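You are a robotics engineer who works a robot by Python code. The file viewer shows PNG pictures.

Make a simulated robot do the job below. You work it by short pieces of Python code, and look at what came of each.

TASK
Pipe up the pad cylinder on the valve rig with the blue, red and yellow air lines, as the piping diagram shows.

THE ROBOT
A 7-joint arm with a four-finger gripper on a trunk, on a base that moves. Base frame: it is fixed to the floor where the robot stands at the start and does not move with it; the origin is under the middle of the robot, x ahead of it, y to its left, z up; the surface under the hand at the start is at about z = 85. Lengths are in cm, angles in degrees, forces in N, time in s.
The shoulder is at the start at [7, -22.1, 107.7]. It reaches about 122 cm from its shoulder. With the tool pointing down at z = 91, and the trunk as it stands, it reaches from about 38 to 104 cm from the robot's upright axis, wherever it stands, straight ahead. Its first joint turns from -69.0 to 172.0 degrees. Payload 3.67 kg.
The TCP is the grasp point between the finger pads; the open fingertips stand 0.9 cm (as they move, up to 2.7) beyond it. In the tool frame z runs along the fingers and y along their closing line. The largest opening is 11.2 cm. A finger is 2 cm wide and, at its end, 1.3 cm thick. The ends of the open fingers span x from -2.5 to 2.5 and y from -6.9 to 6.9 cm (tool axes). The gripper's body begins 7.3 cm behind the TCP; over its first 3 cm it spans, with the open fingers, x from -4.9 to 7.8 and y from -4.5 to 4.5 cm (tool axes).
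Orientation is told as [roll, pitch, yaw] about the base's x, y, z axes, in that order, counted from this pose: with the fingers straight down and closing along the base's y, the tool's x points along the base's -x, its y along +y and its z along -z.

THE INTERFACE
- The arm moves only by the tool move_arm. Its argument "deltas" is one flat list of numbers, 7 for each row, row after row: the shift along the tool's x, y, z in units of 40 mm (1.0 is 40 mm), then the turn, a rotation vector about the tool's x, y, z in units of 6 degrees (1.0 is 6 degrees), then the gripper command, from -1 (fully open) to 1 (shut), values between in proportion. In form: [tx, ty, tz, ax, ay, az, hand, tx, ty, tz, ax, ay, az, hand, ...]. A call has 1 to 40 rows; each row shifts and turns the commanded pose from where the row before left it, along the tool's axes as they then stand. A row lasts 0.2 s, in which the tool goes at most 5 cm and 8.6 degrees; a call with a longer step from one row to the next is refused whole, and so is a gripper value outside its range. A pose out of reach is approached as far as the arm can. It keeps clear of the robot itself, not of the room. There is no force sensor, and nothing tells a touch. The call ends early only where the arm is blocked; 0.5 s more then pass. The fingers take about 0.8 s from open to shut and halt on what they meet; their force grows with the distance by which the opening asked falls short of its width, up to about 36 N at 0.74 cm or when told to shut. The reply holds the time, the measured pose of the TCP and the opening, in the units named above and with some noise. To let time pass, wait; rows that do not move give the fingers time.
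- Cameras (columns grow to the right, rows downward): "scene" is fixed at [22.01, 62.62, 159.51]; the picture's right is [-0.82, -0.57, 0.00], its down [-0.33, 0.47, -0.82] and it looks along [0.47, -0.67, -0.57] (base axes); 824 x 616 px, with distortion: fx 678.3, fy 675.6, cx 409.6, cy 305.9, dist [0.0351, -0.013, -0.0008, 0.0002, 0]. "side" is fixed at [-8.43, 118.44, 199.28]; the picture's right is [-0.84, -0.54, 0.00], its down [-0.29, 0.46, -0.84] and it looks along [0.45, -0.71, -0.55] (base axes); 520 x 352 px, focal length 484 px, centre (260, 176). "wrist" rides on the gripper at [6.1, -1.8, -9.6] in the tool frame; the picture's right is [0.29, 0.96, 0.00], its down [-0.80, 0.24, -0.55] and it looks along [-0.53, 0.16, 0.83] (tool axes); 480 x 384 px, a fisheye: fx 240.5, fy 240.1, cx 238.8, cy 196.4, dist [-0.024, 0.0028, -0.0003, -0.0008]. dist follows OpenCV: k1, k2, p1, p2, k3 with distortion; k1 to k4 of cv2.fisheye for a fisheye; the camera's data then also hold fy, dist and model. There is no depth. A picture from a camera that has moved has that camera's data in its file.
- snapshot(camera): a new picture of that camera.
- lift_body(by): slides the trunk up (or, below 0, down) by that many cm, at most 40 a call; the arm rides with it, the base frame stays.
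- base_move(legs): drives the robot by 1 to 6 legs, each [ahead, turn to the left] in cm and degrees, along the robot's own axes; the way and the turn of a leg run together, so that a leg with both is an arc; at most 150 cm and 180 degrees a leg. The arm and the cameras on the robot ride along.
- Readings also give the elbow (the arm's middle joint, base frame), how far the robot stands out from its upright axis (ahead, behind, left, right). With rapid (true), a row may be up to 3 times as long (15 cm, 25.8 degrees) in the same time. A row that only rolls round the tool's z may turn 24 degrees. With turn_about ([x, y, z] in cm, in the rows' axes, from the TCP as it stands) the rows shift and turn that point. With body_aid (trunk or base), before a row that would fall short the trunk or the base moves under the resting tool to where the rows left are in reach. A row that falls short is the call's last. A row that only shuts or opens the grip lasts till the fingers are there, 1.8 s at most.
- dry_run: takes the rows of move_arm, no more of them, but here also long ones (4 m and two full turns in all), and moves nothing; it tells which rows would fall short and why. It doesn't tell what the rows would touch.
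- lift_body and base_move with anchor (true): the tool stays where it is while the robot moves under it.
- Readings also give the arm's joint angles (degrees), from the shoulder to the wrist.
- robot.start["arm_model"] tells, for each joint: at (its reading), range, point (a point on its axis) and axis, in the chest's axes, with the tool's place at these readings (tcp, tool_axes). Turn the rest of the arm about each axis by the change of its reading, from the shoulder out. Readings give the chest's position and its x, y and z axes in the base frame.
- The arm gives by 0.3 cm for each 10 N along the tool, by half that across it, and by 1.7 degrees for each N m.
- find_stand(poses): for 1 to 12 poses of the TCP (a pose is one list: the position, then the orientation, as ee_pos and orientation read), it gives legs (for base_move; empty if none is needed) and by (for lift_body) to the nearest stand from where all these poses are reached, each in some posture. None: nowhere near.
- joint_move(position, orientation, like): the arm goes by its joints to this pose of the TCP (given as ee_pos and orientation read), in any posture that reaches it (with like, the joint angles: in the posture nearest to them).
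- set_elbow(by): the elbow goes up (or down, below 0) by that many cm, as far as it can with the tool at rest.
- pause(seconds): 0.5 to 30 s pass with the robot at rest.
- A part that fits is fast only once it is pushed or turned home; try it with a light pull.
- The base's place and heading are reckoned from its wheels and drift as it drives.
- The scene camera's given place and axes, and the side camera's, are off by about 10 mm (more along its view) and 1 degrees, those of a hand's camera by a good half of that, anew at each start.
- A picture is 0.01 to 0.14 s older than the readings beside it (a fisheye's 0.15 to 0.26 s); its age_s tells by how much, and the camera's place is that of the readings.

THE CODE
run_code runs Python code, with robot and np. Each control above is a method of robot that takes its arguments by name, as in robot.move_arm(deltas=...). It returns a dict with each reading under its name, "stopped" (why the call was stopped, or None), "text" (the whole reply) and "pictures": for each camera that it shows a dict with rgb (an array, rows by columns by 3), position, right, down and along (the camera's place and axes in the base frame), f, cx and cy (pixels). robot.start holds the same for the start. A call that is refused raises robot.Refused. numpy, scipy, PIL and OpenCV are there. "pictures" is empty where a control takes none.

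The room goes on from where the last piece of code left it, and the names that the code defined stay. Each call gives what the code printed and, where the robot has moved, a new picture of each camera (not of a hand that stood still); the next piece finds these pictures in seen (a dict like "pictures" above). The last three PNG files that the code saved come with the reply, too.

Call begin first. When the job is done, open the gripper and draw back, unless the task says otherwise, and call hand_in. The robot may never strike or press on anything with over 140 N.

Request:
begin()

```text
The code runs in /workdir/runs/start0.
clock: 0.0
ee_pos: [70.35, -21.17, 118.66]
orientation: [0.0, 0.0, 0.0]
grip_width: 11.19
joint angles: [164.0, -0.7, 0.4, 97.7, 0.7, -66.3, 0.4]
elbow: [24.91, -21.61, 156.43]
trunk travel left (down, up): [-52.5, 31.5]
robot x, y, heading: [-0.09, -0.02, 0.2]
stands out: [75.2, 28.0, 30.0, 30.0]
chest position: [-0.08, -0.04, 107.6]
chest axes: [[1.0, 0.0, -0.0001], [0.0, 1.0, 0.0003], [0.0001, -0.0003, 1.0]]
at 0 s; pictures: scene, wrist, side
```

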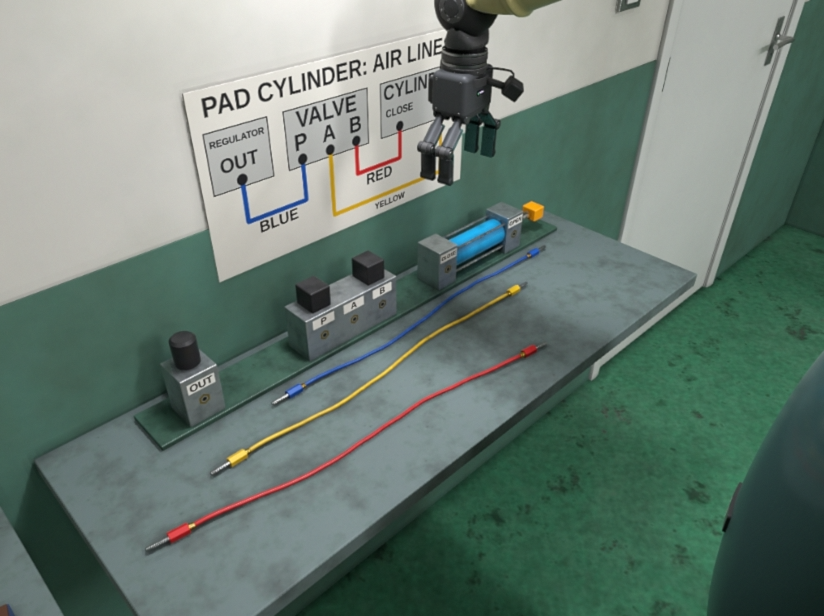

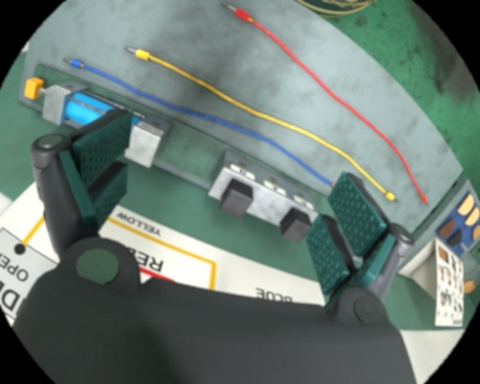

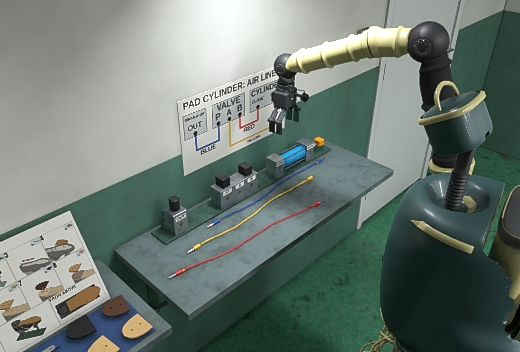

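```python
import numpy as np, cv2
from PIL import Image
s=robot.start
for k,v in s.items():
    if k!='pictures': print(k,':',v)
for c,p in s['pictures'].items():
    print(c,{k:(v if k!='rgb' else v.shape) for k,v in p.items()})
im=s['pictures']['scene']['rgb']
Image.fromarray(im[150:580,120:600]).resize((1440,1290),Image.LANCZOS).save('a.png')
import os; print(os.listdir('.'))
```

```text
stopped : None
text : clock: 0.0
ee_pos: [70.35, -21.17, 118.66]
orientation: [0.0, 0.0, 0.0]
grip_width: 11.19
joint angles: [164.0, -0.7, 0.4, 97.7, 0.7, -66.3, 0.4]
elbow: [24.91, -21.61, 156.43]
trunk travel left (down, up): [-52.5, 31.5]
robot x, y, heading: [-0.09, -0.02, 0.2]
stands out: [75.2, 28.0, 30.0, 30.0]
chest position: [-0.08, -0.04, 107.6]
chest axes: [[1.0, 0.0, -0.0001], [0.0, 1.0, 0.0003], [0.0001, -0.0003, 1.0]]
clock : 0.0
ee_pos : [70.35, -21.17, 118.66]
orientation : [0.0, 0.0, 0.0]
grip_width : 11.19
joint angles : [164.0, -0.7, 0.4, 97.7, 0.7, -66.3, 0.4]
elbow : [24.91, -21.61, 156.43]
trunk travel left (down, up) : [-52.5, 31.5]
robot x, y, heading : [-0.09, -0.02, 0.2]
stands out : [75.2, 28.0, 30.0, 30.0]
chest position : [-0.08, -0.04, 107.6]
chest axes : [[1.0, 0.0, -0.0001], [0.0, 1.0, 0.0003], [0.0001, -0.0003, 1.0]]
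arm_model : {'at': [164.01, -0.74, 0.43, 97.67, 0.66, -66.33, 0.36], 'range': [[-66.0, 170.0], [-23.0, 147.0], [-147.0, 147.0], [2.0, 144.0], [-164.0, 164.0], [-115.0, 115.0], [-172.0, 172.0]], 'point': [[6.98, -13.59, 0.01], [6.98, -22.12, 0.02], [11.28, -21.91, 15.01], [24.82, -21.4, 48.99], [40.35, -21.27, 46.18], [70.25, -21.09, 33.08], [70.25, -21.09, 27.58]], 'axis': [[0.0, -1.0, 0.0003], [0.9613, -0.0001, -0.2754], [0.2753, 0.0133, 0.9613], [-0.0107, 0.9999, -0.0107], [0.916, 0.0055, -0.4012], [0.0061, -1.0, 0.0002], [0.0002, -0.0002, -1.0]], 'slides': [False, False, False, False, False, False, False], 'tcp': [70.25, -21.09, 10.93], 'tool_axes': [[-1.0, 0.0001, -0.0002], [0.0001, 1.0, -0.0002], [0.0002, -0.0002, -1.0]]}
scene {'position': array([ 22.01,  62.62, 159.51]), 'right': array([-0.8196, -0.5729,  0.    ]), 'down': array([-0.3276,  0.4686, -0.8204]), 'along': array([ 0.4701, -0.6724, -0.5718]), 'f': 678.3, 'cx': 409.6, 'cy': 305.9, 'fy': 675.6, 'dist': array([ 0.0351, -0.013 , -0.0008,  0.0002,  0.    ]), 'model': 'radial', 'age_s': 0.055, 'rgb': (616, 824, 3)}
wrist {'position': array([ 64.2 , -22.94, 128.34]), 'right': array([-2.880e-01,  9.576e-01,  9.000e-04]), 'down': array([0.798 , 0.2395, 0.553 ]), 'along': array([ 0.5294,  0.1599, -0.8332]), 'f': 240.5, 'cx': 238.8, 'cy': 196.4, 'fy': 240.1, 'dist': array([-0.024 ,  0.0028, -0.0003, -0.0008]), 'model': 'fisheye', 'age_s': 0.246, 'rgb': (384, 480, 3)}
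side {'position': array([ -8.43, 118.44, 199.28]), 'right': array([-0.8427, -0.5383,  0.    ]), 'down': array([-0.2935,  0.4595, -0.8383]), 'along': array([ 0.4512, -0.7064, -0.5453]), 'f': 483.6, 'cx': 260.0, 'cy': 176.0, 'age_s': 0.045, 'rgb': (352, 520, 3)}
['now.json', '.link', '.new', 'a.png', '.mark', '.shown', 'printed.txt', 'pics']
at 0 s; pictures: a.png
```

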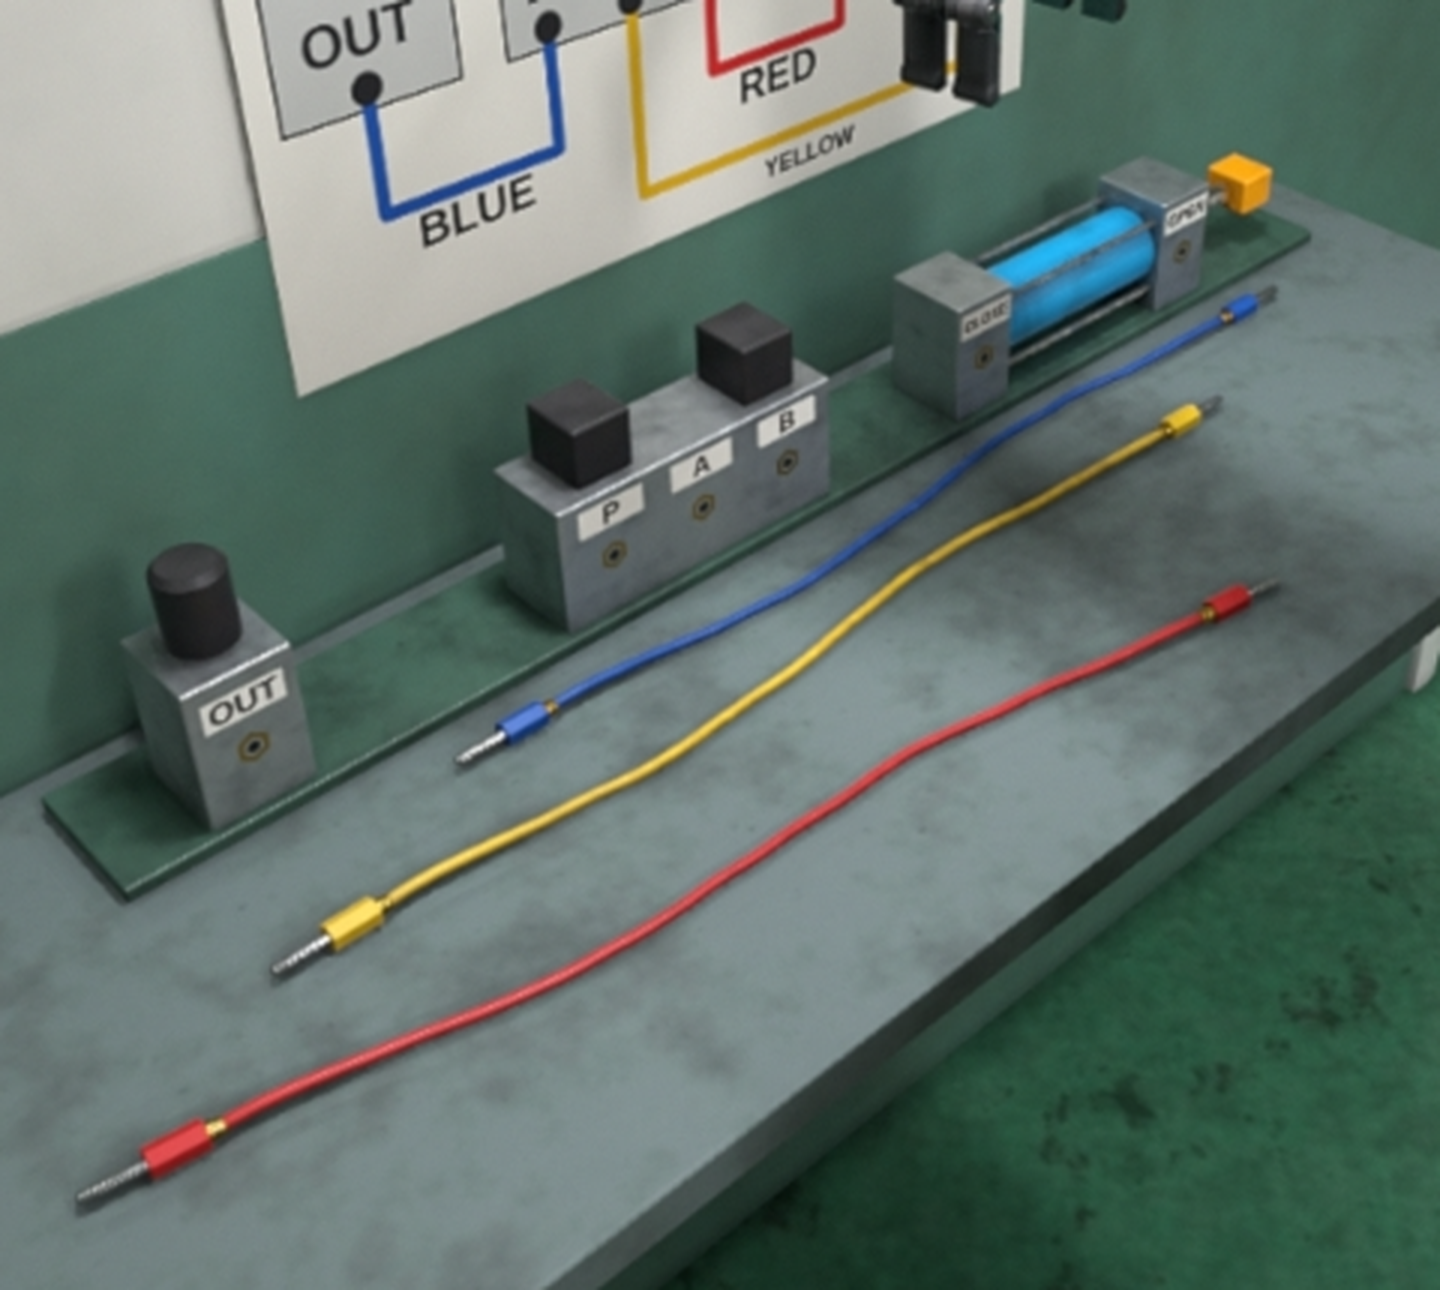

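```python
src = r'''
import numpy as np, cv2
from PIL import Image, ImageDraw
from scipy.spatial.transform import Rotation as Rot
R0=np.diag([-1.,1,-1])
def rpy2R(o): return Rot.from_euler('xyz',o,degrees=True).as_matrix()@R0
def R2rpy(R): return Rot.from_matrix(R@R0.T).as_euler('xyz',degrees=True)
def camR(p): return np.array([p['right'],p['down'],p['along']],float)
def camK(p): return np.array([[p['f'],0,p['cx']],[0,p.get('fy',p['f']),p['cy']],[0,0,1.]])
def proj(p,X):
    X=np.atleast_2d(np.array(X,float)); Y=(X-p['position'])@camR(p).T
    m=p.get('model')
    if m=='fisheye':
        r=np.hypot(Y[:,0],Y[:,1]); th=np.arctan2(r,Y[:,2]); k=p['dist']
        td=th*(1+k[0]*th**2+k[1]*th**4+k[2]*th**6+k[3]*th**8)
        return np.c_[p['f']*td*Y[:,0]/r+p['cx'],p['fy']*td*Y[:,1]/r+p['cy']]
    d=p['dist'] if m=='radial' else np.zeros(5)
    return cv2.projectPoints(Y,np.zeros(3),np.zeros(3),camK(p),np.array(d,float))[0].reshape(-1,2)
def ray(p,uv):
    uv=np.array(uv,float); m=p.get('model')
    if m=='fisheye':
        x=(uv[0]-p['cx'])/p['f']; y=(uv[1]-p['cy'])/p['fy']; td=np.hypot(x,y); k=p['dist']; th=td
        for i in range(20): th=td/(1+k[0]*th**2+k[1]*th**4+k[2]*th**6+k[3]*th**8)
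        v=np.array([np.sin(th)*x/td,np.sin(th)*y/td,np.cos(th)])
    else:
        d=p['dist'] if m=='radial' else np.zeros(5)
        x=cv2.undistortPoints(uv.reshape(1,1,2),camK(p),np.array(d,float)).ravel(); v=np.array([x[0],x[1],1])
    v=camR(p).T@v
    return v/np.linalg.norm(v)
def onplane(p,uv,val,ax=2):
    d=ray(p,uv); return p['position']+d*(val-p['position'][ax])/d[ax]
def tri(obs):
    A=np.zeros((3,3)); b=np.zeros(3)
    for p,uv in obs:
        d=ray(p,uv); M=np.eye(3)-np.outer(d,d); A+=M; b+=M@p['position']
    X=np.linalg.solve(A,b)
    return X,[np.round(proj(p,X)[0]-uv,1) for p,uv in obs]
def crop(p,x0,y0,x1,y1,sc,name=None,grid=10,marks=None):
    im=p['rgb'] if isinstance(p,dict) else p
    I=Image.fromarray(im).crop((x0,y0,x1,y1)).resize((int((x1-x0)*sc),int((y1-y0)*sc)),Image.BICUBIC)
    D=ImageDraw.Draw(I)
    if grid:
        for x in range((x0//grid+1)*grid,x1,grid):
            X=(x-x0+.5)*sc; D.line([X,0,X,8],fill=(255,255,0)); D.text((X-8,9),str(x),fill=(255,255,0))
        for y in range((y0//grid+1)*grid,y1,grid):
            Y=(y-y0+.5)*sc; D.line([0,Y,8,Y],fill=(255,255,0)); D.text((10,Y-5),str(y),fill=(255,255,0))
    if marks is not None:
        for u,v in marks:
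            X=(u-x0+.5)*sc; Y=(v-y0+.5)*sc
            D.line([X-4,Y,X+4,Y],fill=(255,0,255)); D.line([X,Y-4,X,Y+4],fill=(255,0,255))
    if name: I.save(name)
    return I
'''
open('h.py','w').write(src); exec(src)
np.set_printoptions(precision=2,suppress=True)
P0=s['pictures']; sc=P0['scene']
def f(u,v): return (120+(u+.5)/3-.5,150+(v+.5)/3-.5)
for n,uv in dict(rL=(177,1148),rR=(1228,602),yL=(353,922),yR=(1180,421),bL=(523,722),bR=(1240,309),rLtip=(80,1198),yLtip=(275,968),bLtip=(458,762)).items():
    print(n,onplane(sc,f(*uv),85.8))
for n,uv in dict(pl1=(128,897),pl2=(1309,240),pl0=(45,805)).items():
    print(n,onplane(sc,f(*uv),85))
for n,uv in dict(t1=(35,461),t2=(696,275)).items():
    print(n,onplane(sc,uv,85))
for n,uv in dict(o1=(212,828),o2=(314,775),v1=(570,630),v2=(829,490),c1=(958,417),c2=(1199,283)).items():
    print(n,onplane(sc,f(*uv),85.8))
crop(P0['wrist'],0,0,480,384,3,'a.png',grid=20)
```

```text
rL [77.67 34.49 85.8 ]
rR [ 57.88 -24.83  85.8 ]
yL [81.05 21.32 85.8 ]
yR [ 69.1  -40.19  85.8 ]
bL [84.18  6.17 85.8 ]
bR [ 72.43 -55.56  85.8 ]
rLtip [79.   38.38 85.8 ]
yLtip [81.91 25.38 85.8 ]
bLtip [84.83 10.41 85.8 ]
pl1 [91.92 25.98 85.  ]
pl2 [ 73.37 -69.23  85.  ]
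pl0 [100.64  24.26  85.  ]
t1 [104.89  37.81  85.  ]
t2 [ 41.66 -67.56  85.  ]
o1 [91.54 20.95 85.8 ]
o2 [90.26 15.38 85.8 ]
v1 [87.35 -1.11 85.8 ]
v2 [ 83.36 -20.69  85.8 ]
c1 [ 81.28 -32.27  85.8 ]
c2 [ 76.56 -57.24  85.8 ]
at 0 s; pictures: a.png
```

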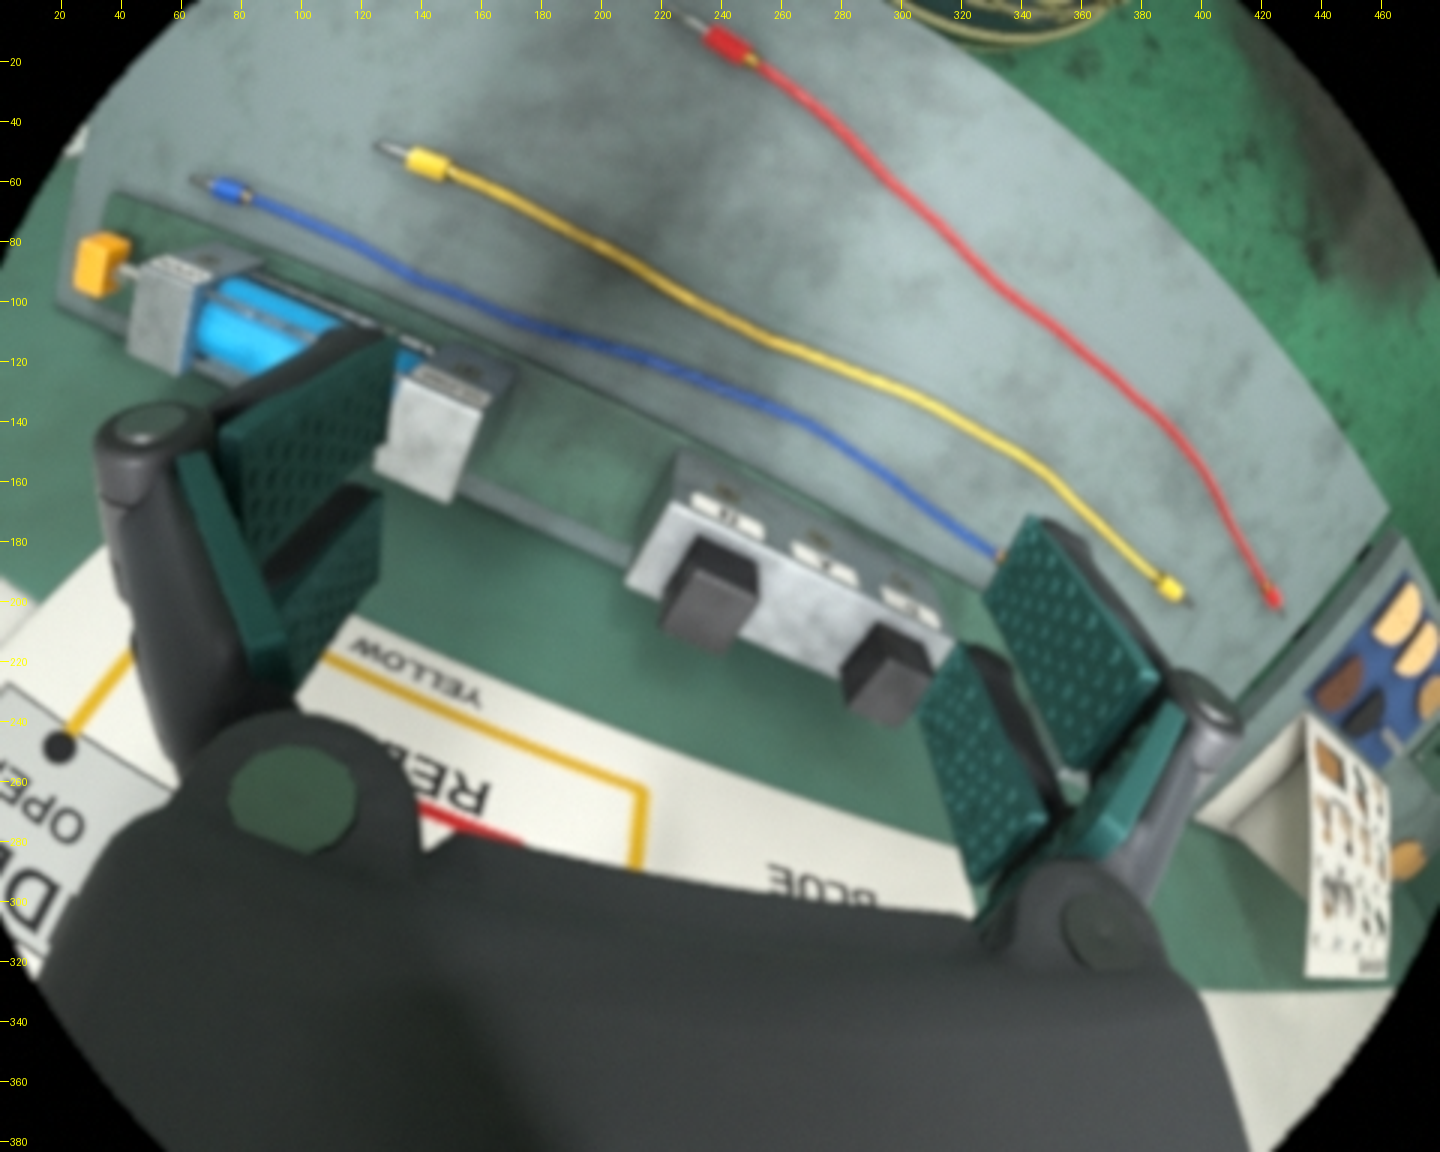

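```python
src2=r'''
G={'g':-1.0,'last':robot.start}
def pose(r=None):
    r=r or G['last']; return np.array(r['ee_pos'],float),rpy2R(r['orientation'])
def rows_between(p0,Ra,p1,Rb,g,step=3.0,astep=6.0,nmin=1):
    rv=Rot.from_matrix(Ra.T@Rb).as_rotvec()
    n=int(max(nmin,np.ceil(np.linalg.norm(p1-p0)/step),np.ceil(np.degrees(np.linalg.norm(rv))/astep)))
    rows=[]; R=Ra.copy()
    for i in range(n):
        d=R.T@(p1-p0)/n
        rows.append(list(d/4)+list(np.degrees(rv)/n/6)+[g]); R=R@Rot.from_rotvec(rv/n).as_matrix()
    return rows
def send(rows,**k):
    for i in range(0,len(rows),40):
        r=robot.move_arm(deltas=[float(x) for row in rows[i:i+40] for x in row],**k); G['last']=r
        if r['stopped']: print('STOPPED',r['stopped']); break
    return r
def show(r=None):
    r=r or G['last']; print('t',r['clock'],'pos',r['ee_pos'],'ori',r['orientation'],'w',r['grip_width'],'q',r['joint angles'])
def path_rows(wps,step=3.0,astep=6.0,start=None):
    p,R=start or pose(); rows=[]
    for q,S in wps:
        q=np.array(q,float); S=R if S is None else S
        rows+=rows_between(p,R,q,S,G['g'],step,astep); p,R=q,S
    return rows
def go(p,R=None,step=3.0,astep=6.0,v=True):
    r=send(path_rows([(p,R)],step,astep))
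    if v: show()
    return r
def path(wps,step=3.0,astep=6.0):
    r=send(path_rows(wps,step,astep)); show(); return r
def dry(wps,start=None):
    rows=path_rows(wps,20,25,start)
    return robot.dry_run(deltas=[float(x) for row in rows for x in row])['text']
def grip(g,n=1):
    G['g']=g; r=send([[0]*6+[g]]*n); show(); return r
def TR(yaw,tilt):
    # tool -x heads along yaw; fingers lean forward by tilt
    return Rot.from_euler('z',yaw,degrees=True).as_matrix()@Rot.from_euler('y',-tilt,degrees=True).as_matrix()@R0
SH={}
def snap(name,cam='wrist'):
    r=robot.snapshot(camera=cam); p=dict(r['pictures'][cam]); 
    if 'ee_pos' in r: G['last']=r
    p['tp'],p['tR']=pose(); SH[name]=p; return p
'''
open('m.py','w').write(src2); exec(src2)
for i in range(3):
    r=robot.snapshot(camera='wrist'); print(r['text']); print(r['pictures']['wrist']['position'],r['pictures']['wrist']['along'])
print(dry([([70,-9,102],TR(-11,35))]))
```

```text
taken
[ 64.2  -22.94 128.34] [ 0.53  0.16 -0.83]
taken
[ 64.2  -22.94 128.34] [ 0.53  0.16 -0.83]
taken
[ 64.2  -22.94 128.34] [ 0.53  0.16 -0.83]
every row is in reach
at 0 s; pictures: scene, wrist, side
```

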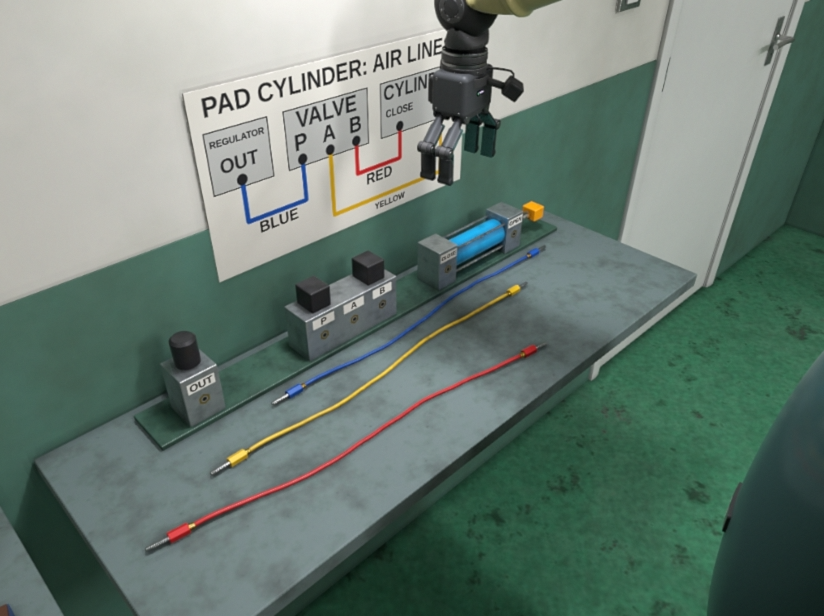

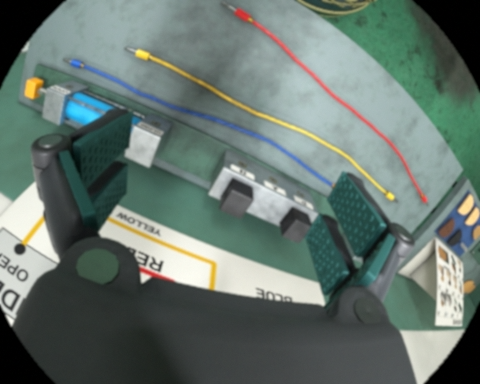

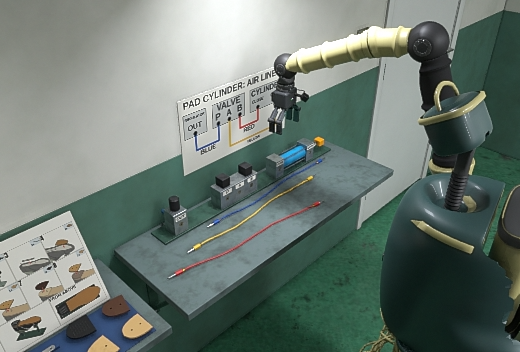

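```python
r=go([74,-9,99],TR(-11,20)); print(r['text'])
r=robot.pause(seconds=0.6); G['last']=r; show()
p=snap('v1'); print(p['position'],p['along'],p['age_s'])
crop(p,0,0,480,384,3,'a.png',grid=20)
```

```text
t 2.1 pos [73.85, -8.88, 98.99] ori [-0.1, -20.0, -11.1] w 11.19 q [155.8, -15.0, 5.8, 111.3, 6.8, -24.4, 18.8]
clock: 2.1
ee_pos: [73.85, -8.88, 98.99]
orientation: [-0.1, -20.0, -11.1]
grip_width: 11.19
joint angles: [155.8, -15.0, 5.8, 111.3, 6.8, -24.4, 18.8]
elbow: [30.93, -8.36, 151.88]
joints allow a turn about the tool's z of: [0.0, -250.0]
trunk travel left (down, up): [-52.5, 31.5]
robot x, y, heading: [-0.09, -0.02, 0.2]
stands out: [78.0, 28.0, 30.0, 30.4]
chest position: [-0.09, -0.01, 107.6]
chest axes: [[1.0, -0.0002, -0.0001], [0.0002, 1.0, 0.0], [0.0001, 0.0, 1.0]]
t 2.7 pos [73.85, -8.89, 99.02] ori [0.0, -20.0, -11.1] w 11.19 q [155.9, -14.8, 5.9, 111.4, 6.8, -24.4, 18.7]
[ 64.85  -9.14 106.  ] [ 0.8   0.01 -0.6 ] 0.24
at 3 s; pictures: scene, wrist, side, a.png
```

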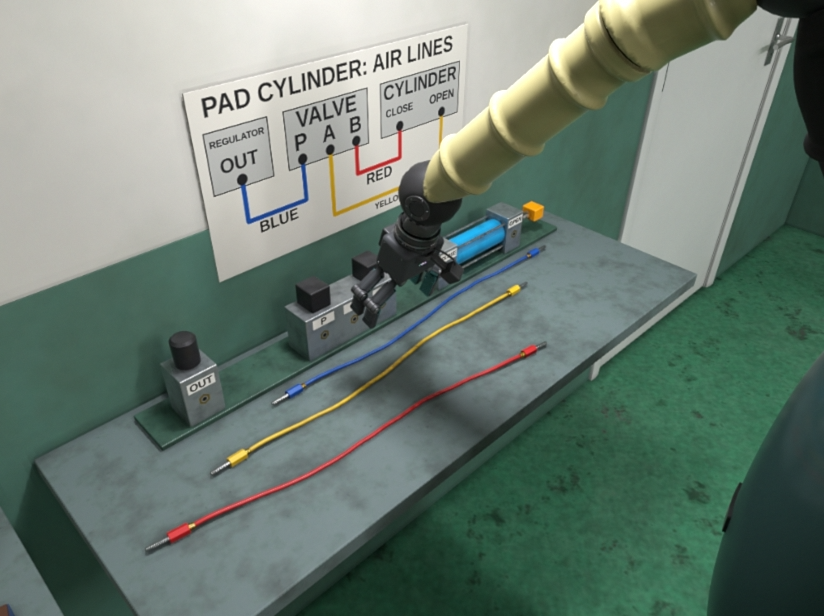

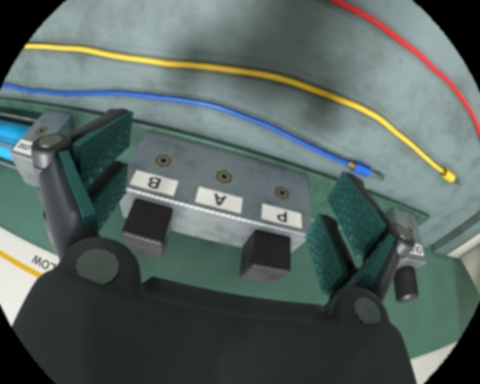

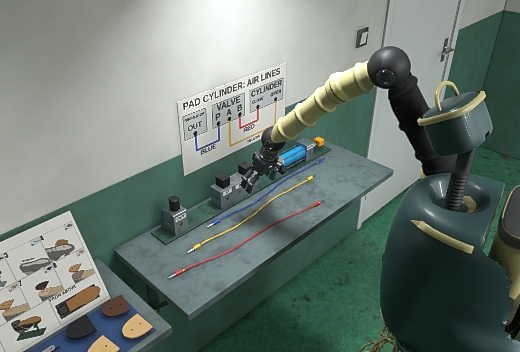

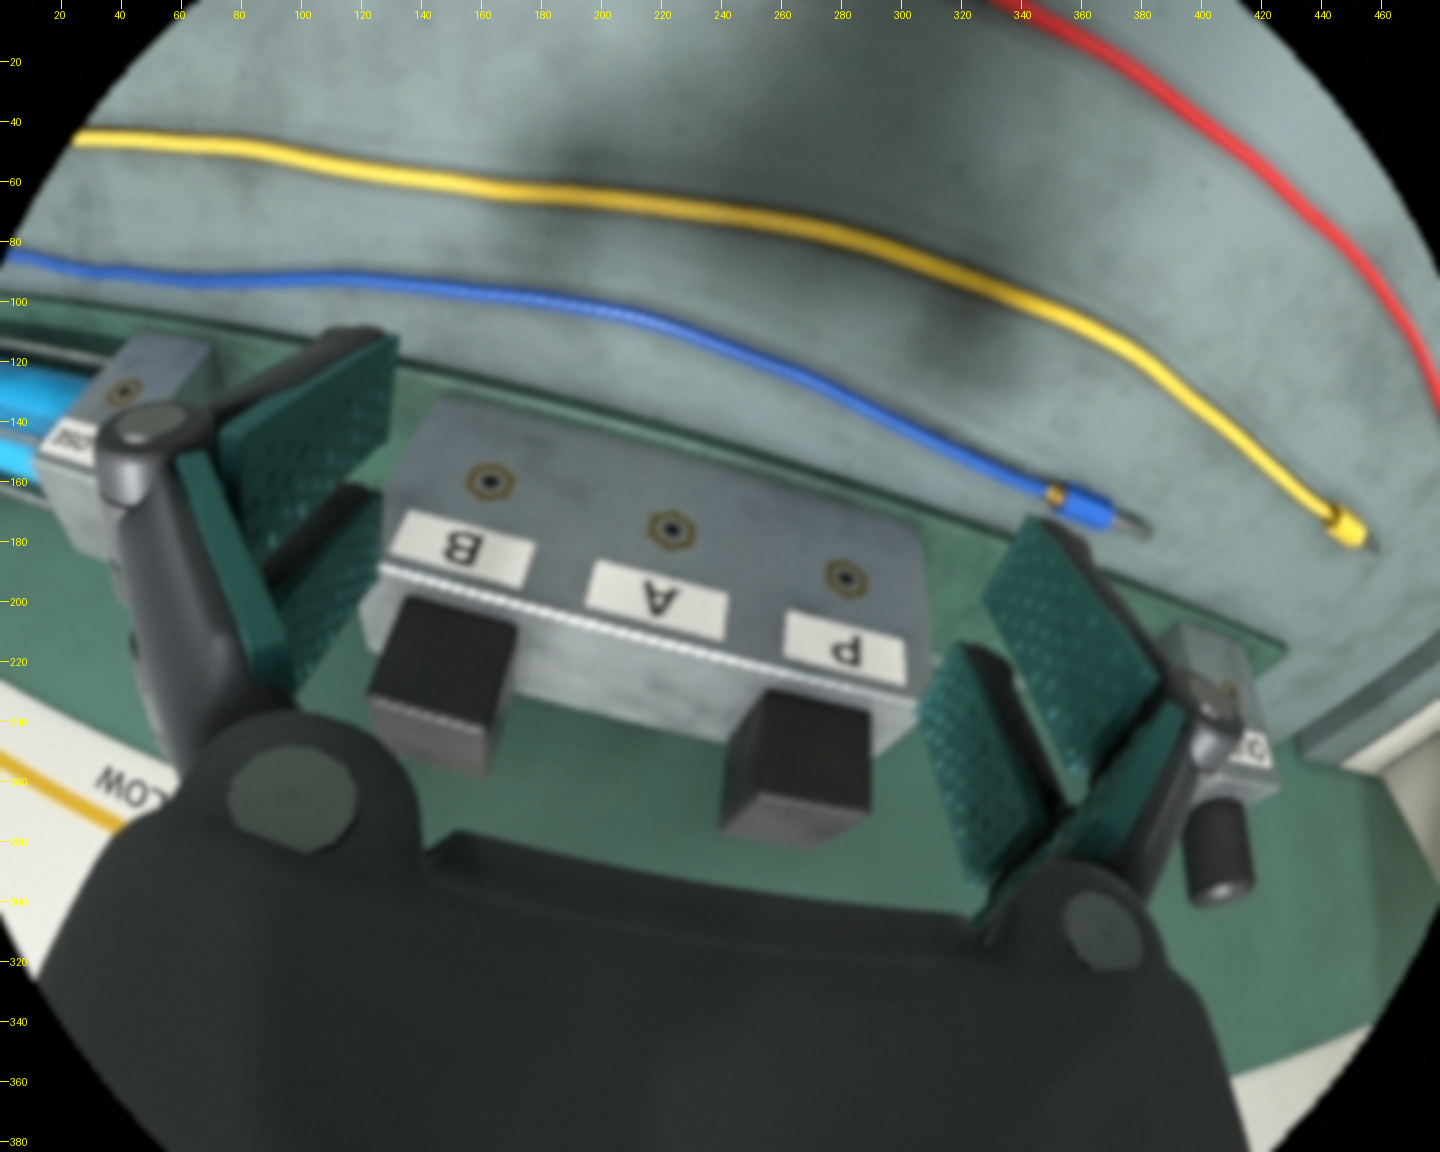

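```python
SC0=seen['scene']
scu=dict(OUT=f(254,746),P=f(614,554),A=f(703,507),B=f(787,462),CLOSE=f(984,357),OPEN=f(1181,250))
v1=SH['v1']
w=dict(P=(281.5,192.3),A=(223.5,176),B=(163,160),CLOSE=(41,130))
for k in w: print(k,tri([(sc,scu[k]),(v1,w[k])]))
for k in scu: print(k,onplane(sc,scu[k],90))
for nm,pp,yaw in [('OUT',[87,19,91],-11),('P',[82,-4,91],-11),('OPEN',[74,-53,91],-11),('bL',[84,6,87],79),('rL',[77,34,87],79),('yL',[81,21,87],79),('bR',[72,-55,87],-101),('rR',[58,-25,87],-101)]:
    for tilt in (0,25):
        print(nm,tilt,dry([(pp,TR(yaw,tilt))]))
```

```text
P (array([86.21, -4.29, 89.19]), [array([1.3, 2.6]), array([-1.2,  4.2])])
A (array([ 85.18, -11.05,  88.84]), [array([1.3, 2.8]), array([-1.4,  4.8])])
B (array([ 84.35, -18.17,  88.3 ]), [array([1.4, 3. ]), array([-1.5,  5.2])])
CLOSE (array([ 71.35, -19.81,  99.47]), [array([2.7, 4.2]), array([-2.1, 15.6])])
OUT [90.39 18.33 90.  ]
P [86.13 -3.95 90.  ]
A [ 84.87 -10.36  90.  ]
B [ 83.63 -16.85  90.  ]
CLOSE [ 80.37 -33.78  90.  ]
OPEN [ 76.68 -53.9   90.  ]
OUT 0 every row is in reach
OUT 25 every row is in reach
P 0 every row is in reach
P 25 every row is in reach
OPEN 0 every row is in reach
OPEN 25 every row is in reach
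bL 0 every row is in reach
bL 25 every row is in reach
rL 0 every row is in reach
rL 25 every row is in reach
yL 0 every row is in reach
yL 25 every row is in reach
bR 0 every row is in reach
bR 25 every row is in reach
rR 0 every row is in reach
rR 25 every row is in reach
at 3 s; pictures: scene, wrist, side
```

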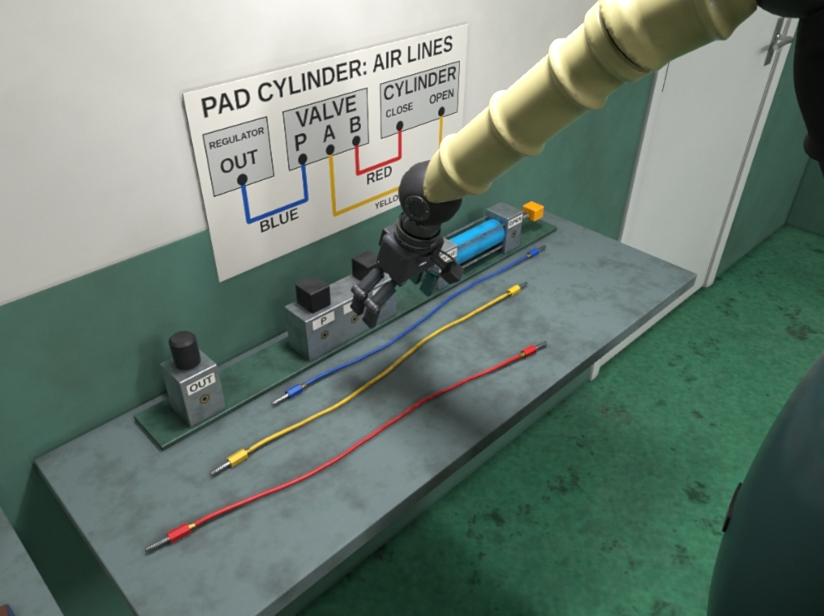

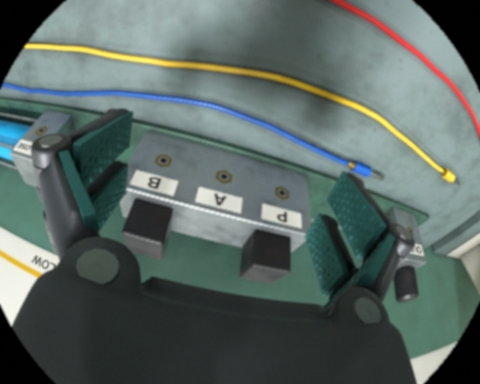

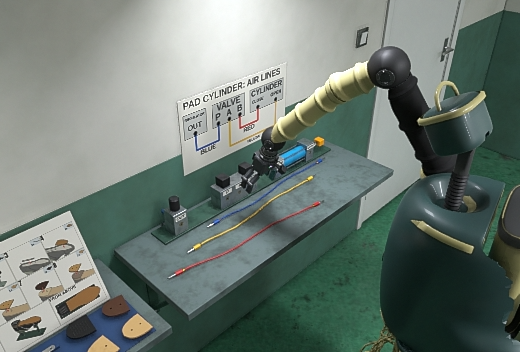

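```python
YAW=-11.0
def uvz(u,v,z,O=np.array([90.5,18.3]),yaw=-11.0):
    a=np.radians(yaw); n=np.array([np.cos(a),np.sin(a)]); e=np.array([np.sin(a),-np.cos(a)])
    q=O+u*e-v*n; return np.array([q[0],q[1],z])
def settle(t=0.6):
    r=robot.pause(seconds=t); G['last']=r; return r
def view(name,p,R):
    go(p,R,v=False); settle(); snap(name); print(name,np.round(pose()[0]-p,2),np.round(np.degrees(Rot.from_matrix(pose()[1]@R.T).as_rotvec()),2),G['last']['joint angles'],G['last']['chest position'])
def rollz(R,a): return R@Rot.from_euler('z',a,degrees=True).as_matrix()
V=[('v2',uvz(30,6,94),TR(-11,35)),
('v3',uvz(24,9,95),TR(-11-30,30)),
('v4',uvz(36,9,95),TR(-11+30,30)),
('v5',uvz(30,8,97),TR(-11,0)),
('v6',uvz(30,12,97),rollz(TR(-11,40),35)),
('v7',uvz(30,12,97),rollz(TR(-11,40),-35)),
('v8',uvz(30,18,100),TR(-11,45)),
('v9',uvz(24,6,94),TR(-11,25)),
('v10',uvz(36,6,94),TR(-11,25)),
]
for n,p,R in V: view(n,p,R)
def sheet(names,fn,cols=3,sc=1):
    ims=[SH[n]['rgb'] for n in names]
    while len(ims)%cols: ims.append(ims[0]*0)
    I=Image.fromarray(np.vstack([np.hstack(ims[i:i+cols]) for i in range(0,len(ims),cols)]))
    if sc!=1: I=I.resize((int(I.width*sc),int(I.height*sc)),Image.BICUBIC)
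    I.save(fn)
sheet([v[0] for v in V],'a.png')
```

```text
v2 [ 0.13 -0.24 -0.21] [-0.  -0.   0.3] [147.8, -5.8, 12.5, 112.9, -83.7, -15.2, 102.9] [-0.07, -0.04, 107.57]
v3 [-0.16  0.19 -0.08] [-0.26 -0.04 -0.3 ] [145.4, -8.7, 22.8, 104.1, -55.8, -41.1, 107.7] [-0.07, -0.03, 107.55]
v4 [ 0.33 -0.12  0.07] [ 0.26 -0.23  0.1 ] [147.3, 21.9, 20.2, 117.9, -79.0, -19.1, 53.2] [-0.08, -0.06, 107.63]
v5 [-0.12  0.15  0.03] [0.14 0.18 0.3 ] [136.7, 17.4, 34.0, 96.9, -41.4, -58.3, 52.4] [-0.08, -0.05, 107.61]
v6 [-0.07 -0.14  0.09] [0.22 0.16 0.03] [142.6, 19.1, 35.9, 122.3, -106.2, -48.6, 147.1] [-0.08, -0.05, 107.6]
v7 [ 0.19  0.06 -0.03] [-0.31  0.01 -0.19] [147.9, 10.4, 28.3, 122.1, -104.4, -38.7, 81.5] [-0.08, -0.04, 107.55]
v8 [-0.02  0.04  0.04] [-0.05  0.11 -0.07] [149.9, 15.4, 35.3, 130.6, -110.4, -49.7, 123.1] [-0.08, -0.03, 107.64]
v9 [-0.14  0.03  0.02] [-0.11 -0.08 -0.24] [134.5, 14.3, 38.3, 104.7, -79.0, -46.3, 86.8] [-0.07, -0.04, 107.56]
v10 [ 0.13 -0.18 -0.17] [ 0.16 -0.13  0.48] [138.6, 25.1, 32.0, 111.6, -84.0, -43.6, 82.3] [-0.07, -0.03, 107.62]
at 28 s; pictures: scene, wrist, side, a.png
```

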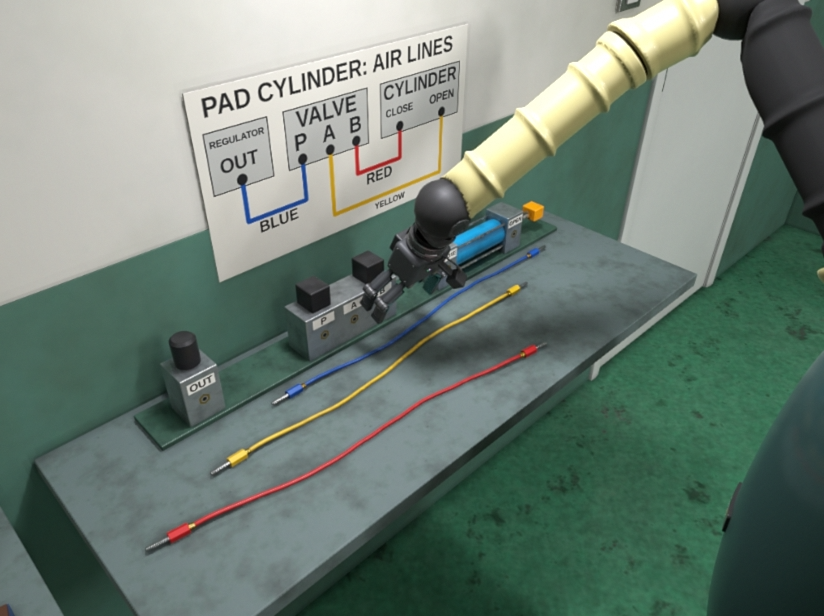

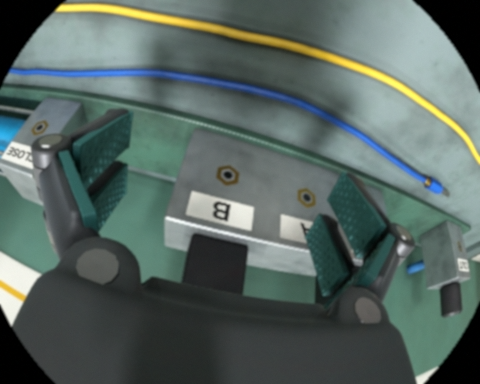

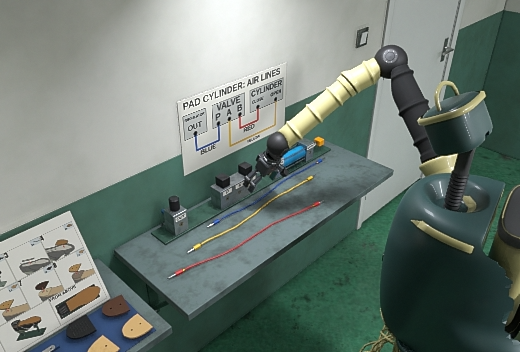

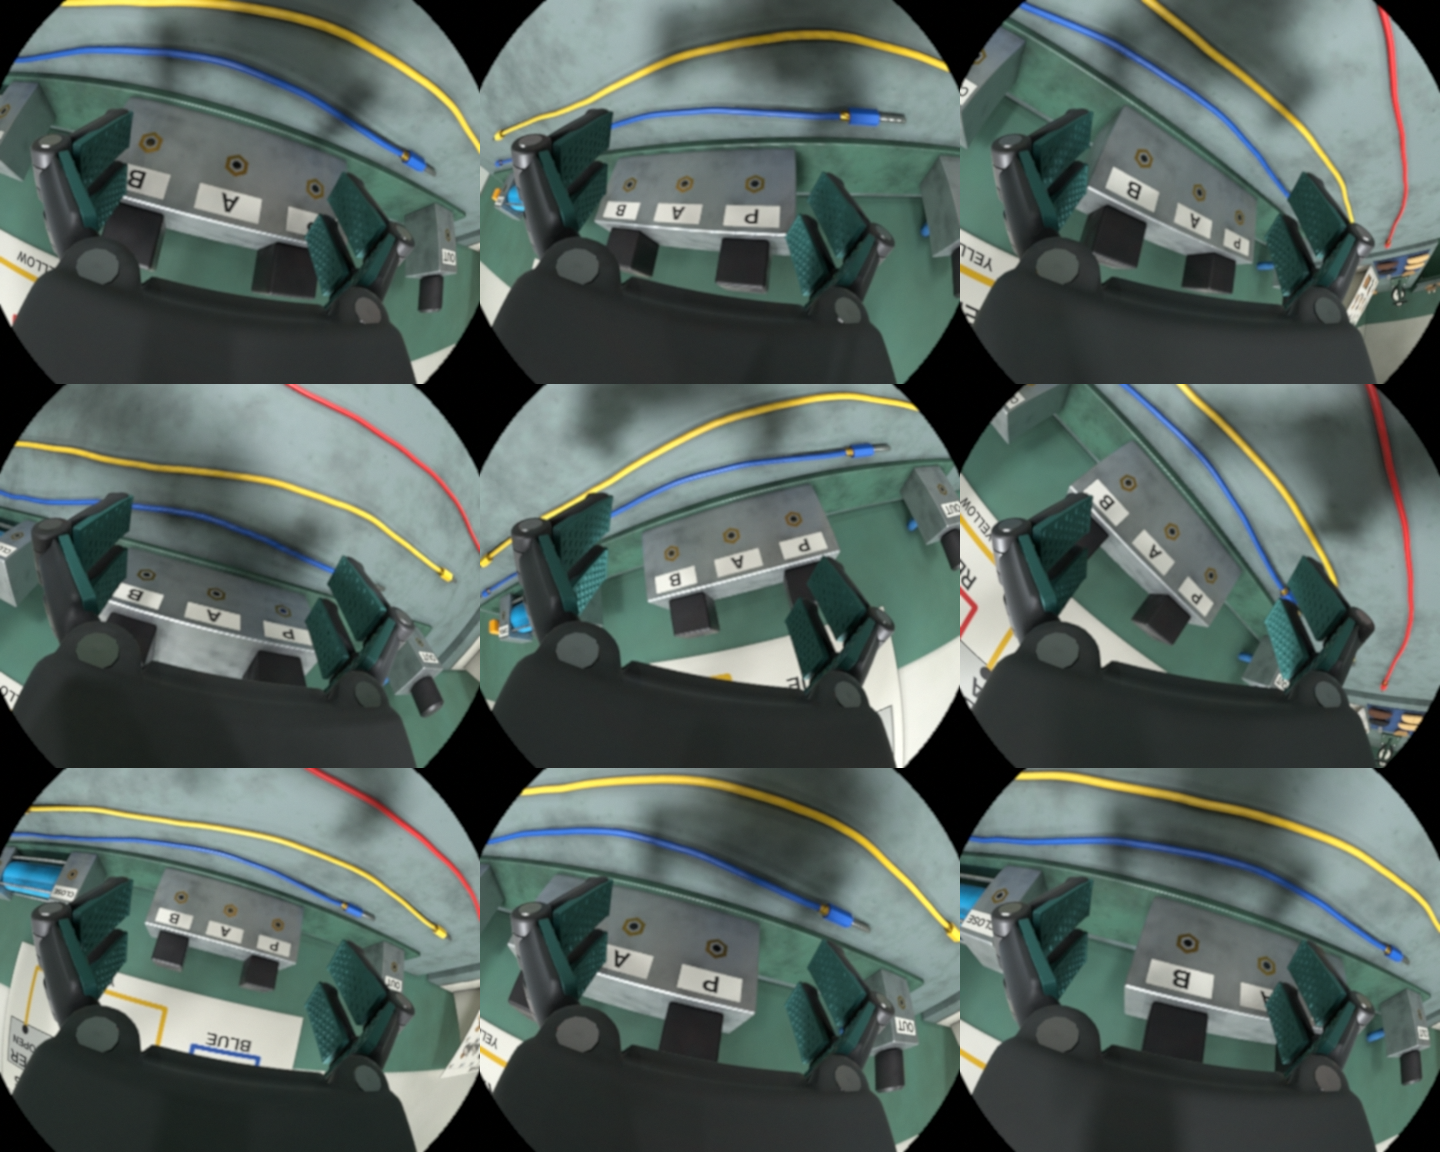

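```python
V2=[('c1',uvz(53,6,94),TR(-11,25)),
('c2',uvz(50,8,95),TR(-11-30,25)),
('c3',uvz(62,12,97),TR(-11,30)),
('c4',uvz(71,8,95),TR(-11-25,25)),
('c5',uvz(73,6,94),TR(-11,25)),
('c6',uvz(75,8,95),TR(-11+30,25)),
('c7',uvz(56,8,95),TR(-11+30,25)),
('v11',uvz(14,14,100),TR(-11,25)),
('o1',uvz(4,8,95),TR(-11+30,25)),
('o2',uvz(0,6,94),TR(-11,25)),
('o3',uvz(-2,8,95),TR(-11-25,25)),
('o4',uvz(0,9,99),TR(-11,5)),
]
for n,p,R in V2: view(n,p,R)
sheet([v[0] for v in V2],'a.png')
```

```text
c1 [-0.02  0.03  0.21] [-0.02 -0.1  -0.1 ] [146.5, 40.5, 21.8, 116.1, -87.5, -43.5, 70.7] [-0.09, -0.06, 107.58]
c2 [-0.09 -0.02 -0.03] [-0.2   0.04 -0.38] [145.8, 30.2, 23.0, 115.9, -82.9, -52.6, 103.7] [-0.09, -0.06, 107.62]
c3 [ 0.12  0.2  -0.26] [0.21 0.16 0.2 ] [162.0, 50.0, 9.8, 125.5, -95.6, -43.9, 69.7] [-0.09, -0.08, 107.56]
c4 [ 0.01 -0.18 -0.07] [ 0.07 -0.05  0.44] [159.0, 48.7, 6.2, 116.0, -89.0, -50.4, 80.4] [-0.05, -0.08, 107.59]
c5 [0.12 0.03 0.22] [-0.07  0.12 -0.64] [160.1, 57.0, 6.4, 112.5, -85.8, -46.2, 48.1] [0.04, -0.12, 107.68]
c6 [-0.19 -0.   -0.04] [ 0.3  -0.32  0.19] [168.7, 70.1, 5.4, 110.4, -74.9, -52.0, 3.0] [0.03, 0.02, 107.56]
c7 [-0.26  0.01  0.01] [-0.24  0.13  0.12] [151.3, 50.9, 19.3, 117.1, -76.2, -39.8, 25.8] [0.08, -0.09, 107.75]
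v11 [ 0.31  0.11 -0.21] [-0.25  0.15  0.07] [143.0, 2.0, 40.0, 104.4, -64.5, -45.2, 87.3] [0.08, -0.03, 107.79]
o1 [-0.02  0.05  0.28] [ 0.15 -0.16 -0.16] [128.9, 2.8, 46.8, 91.6, -68.6, -41.0, 56.7] [0.08, -0.03, 107.77]
o2 [ 0.01  0.07 -0.08] [ 0.07 -0.12  0.14] [128.3, -9.1, 42.0, 80.4, -62.3, -50.0, 82.3] [0.08, -0.02, 107.77]
o3 [ 0.   -0.18 -0.02] [ 0.24  0.32 -0.2 ] [128.4, -15.7, 40.7, 73.1, -54.4, -62.1, 101.6] [0.08, -0.02, 107.77]
o4 [ 0.05 -0.15  0.  ] [-0.12 -0.08 -0.11] [123.3, -3.2, 53.5, 71.9, -48.9, -69.1, 68.3] [0.08, -0.03, 107.74]
at 57 s; pictures: scene, wrist, side, a.png
```

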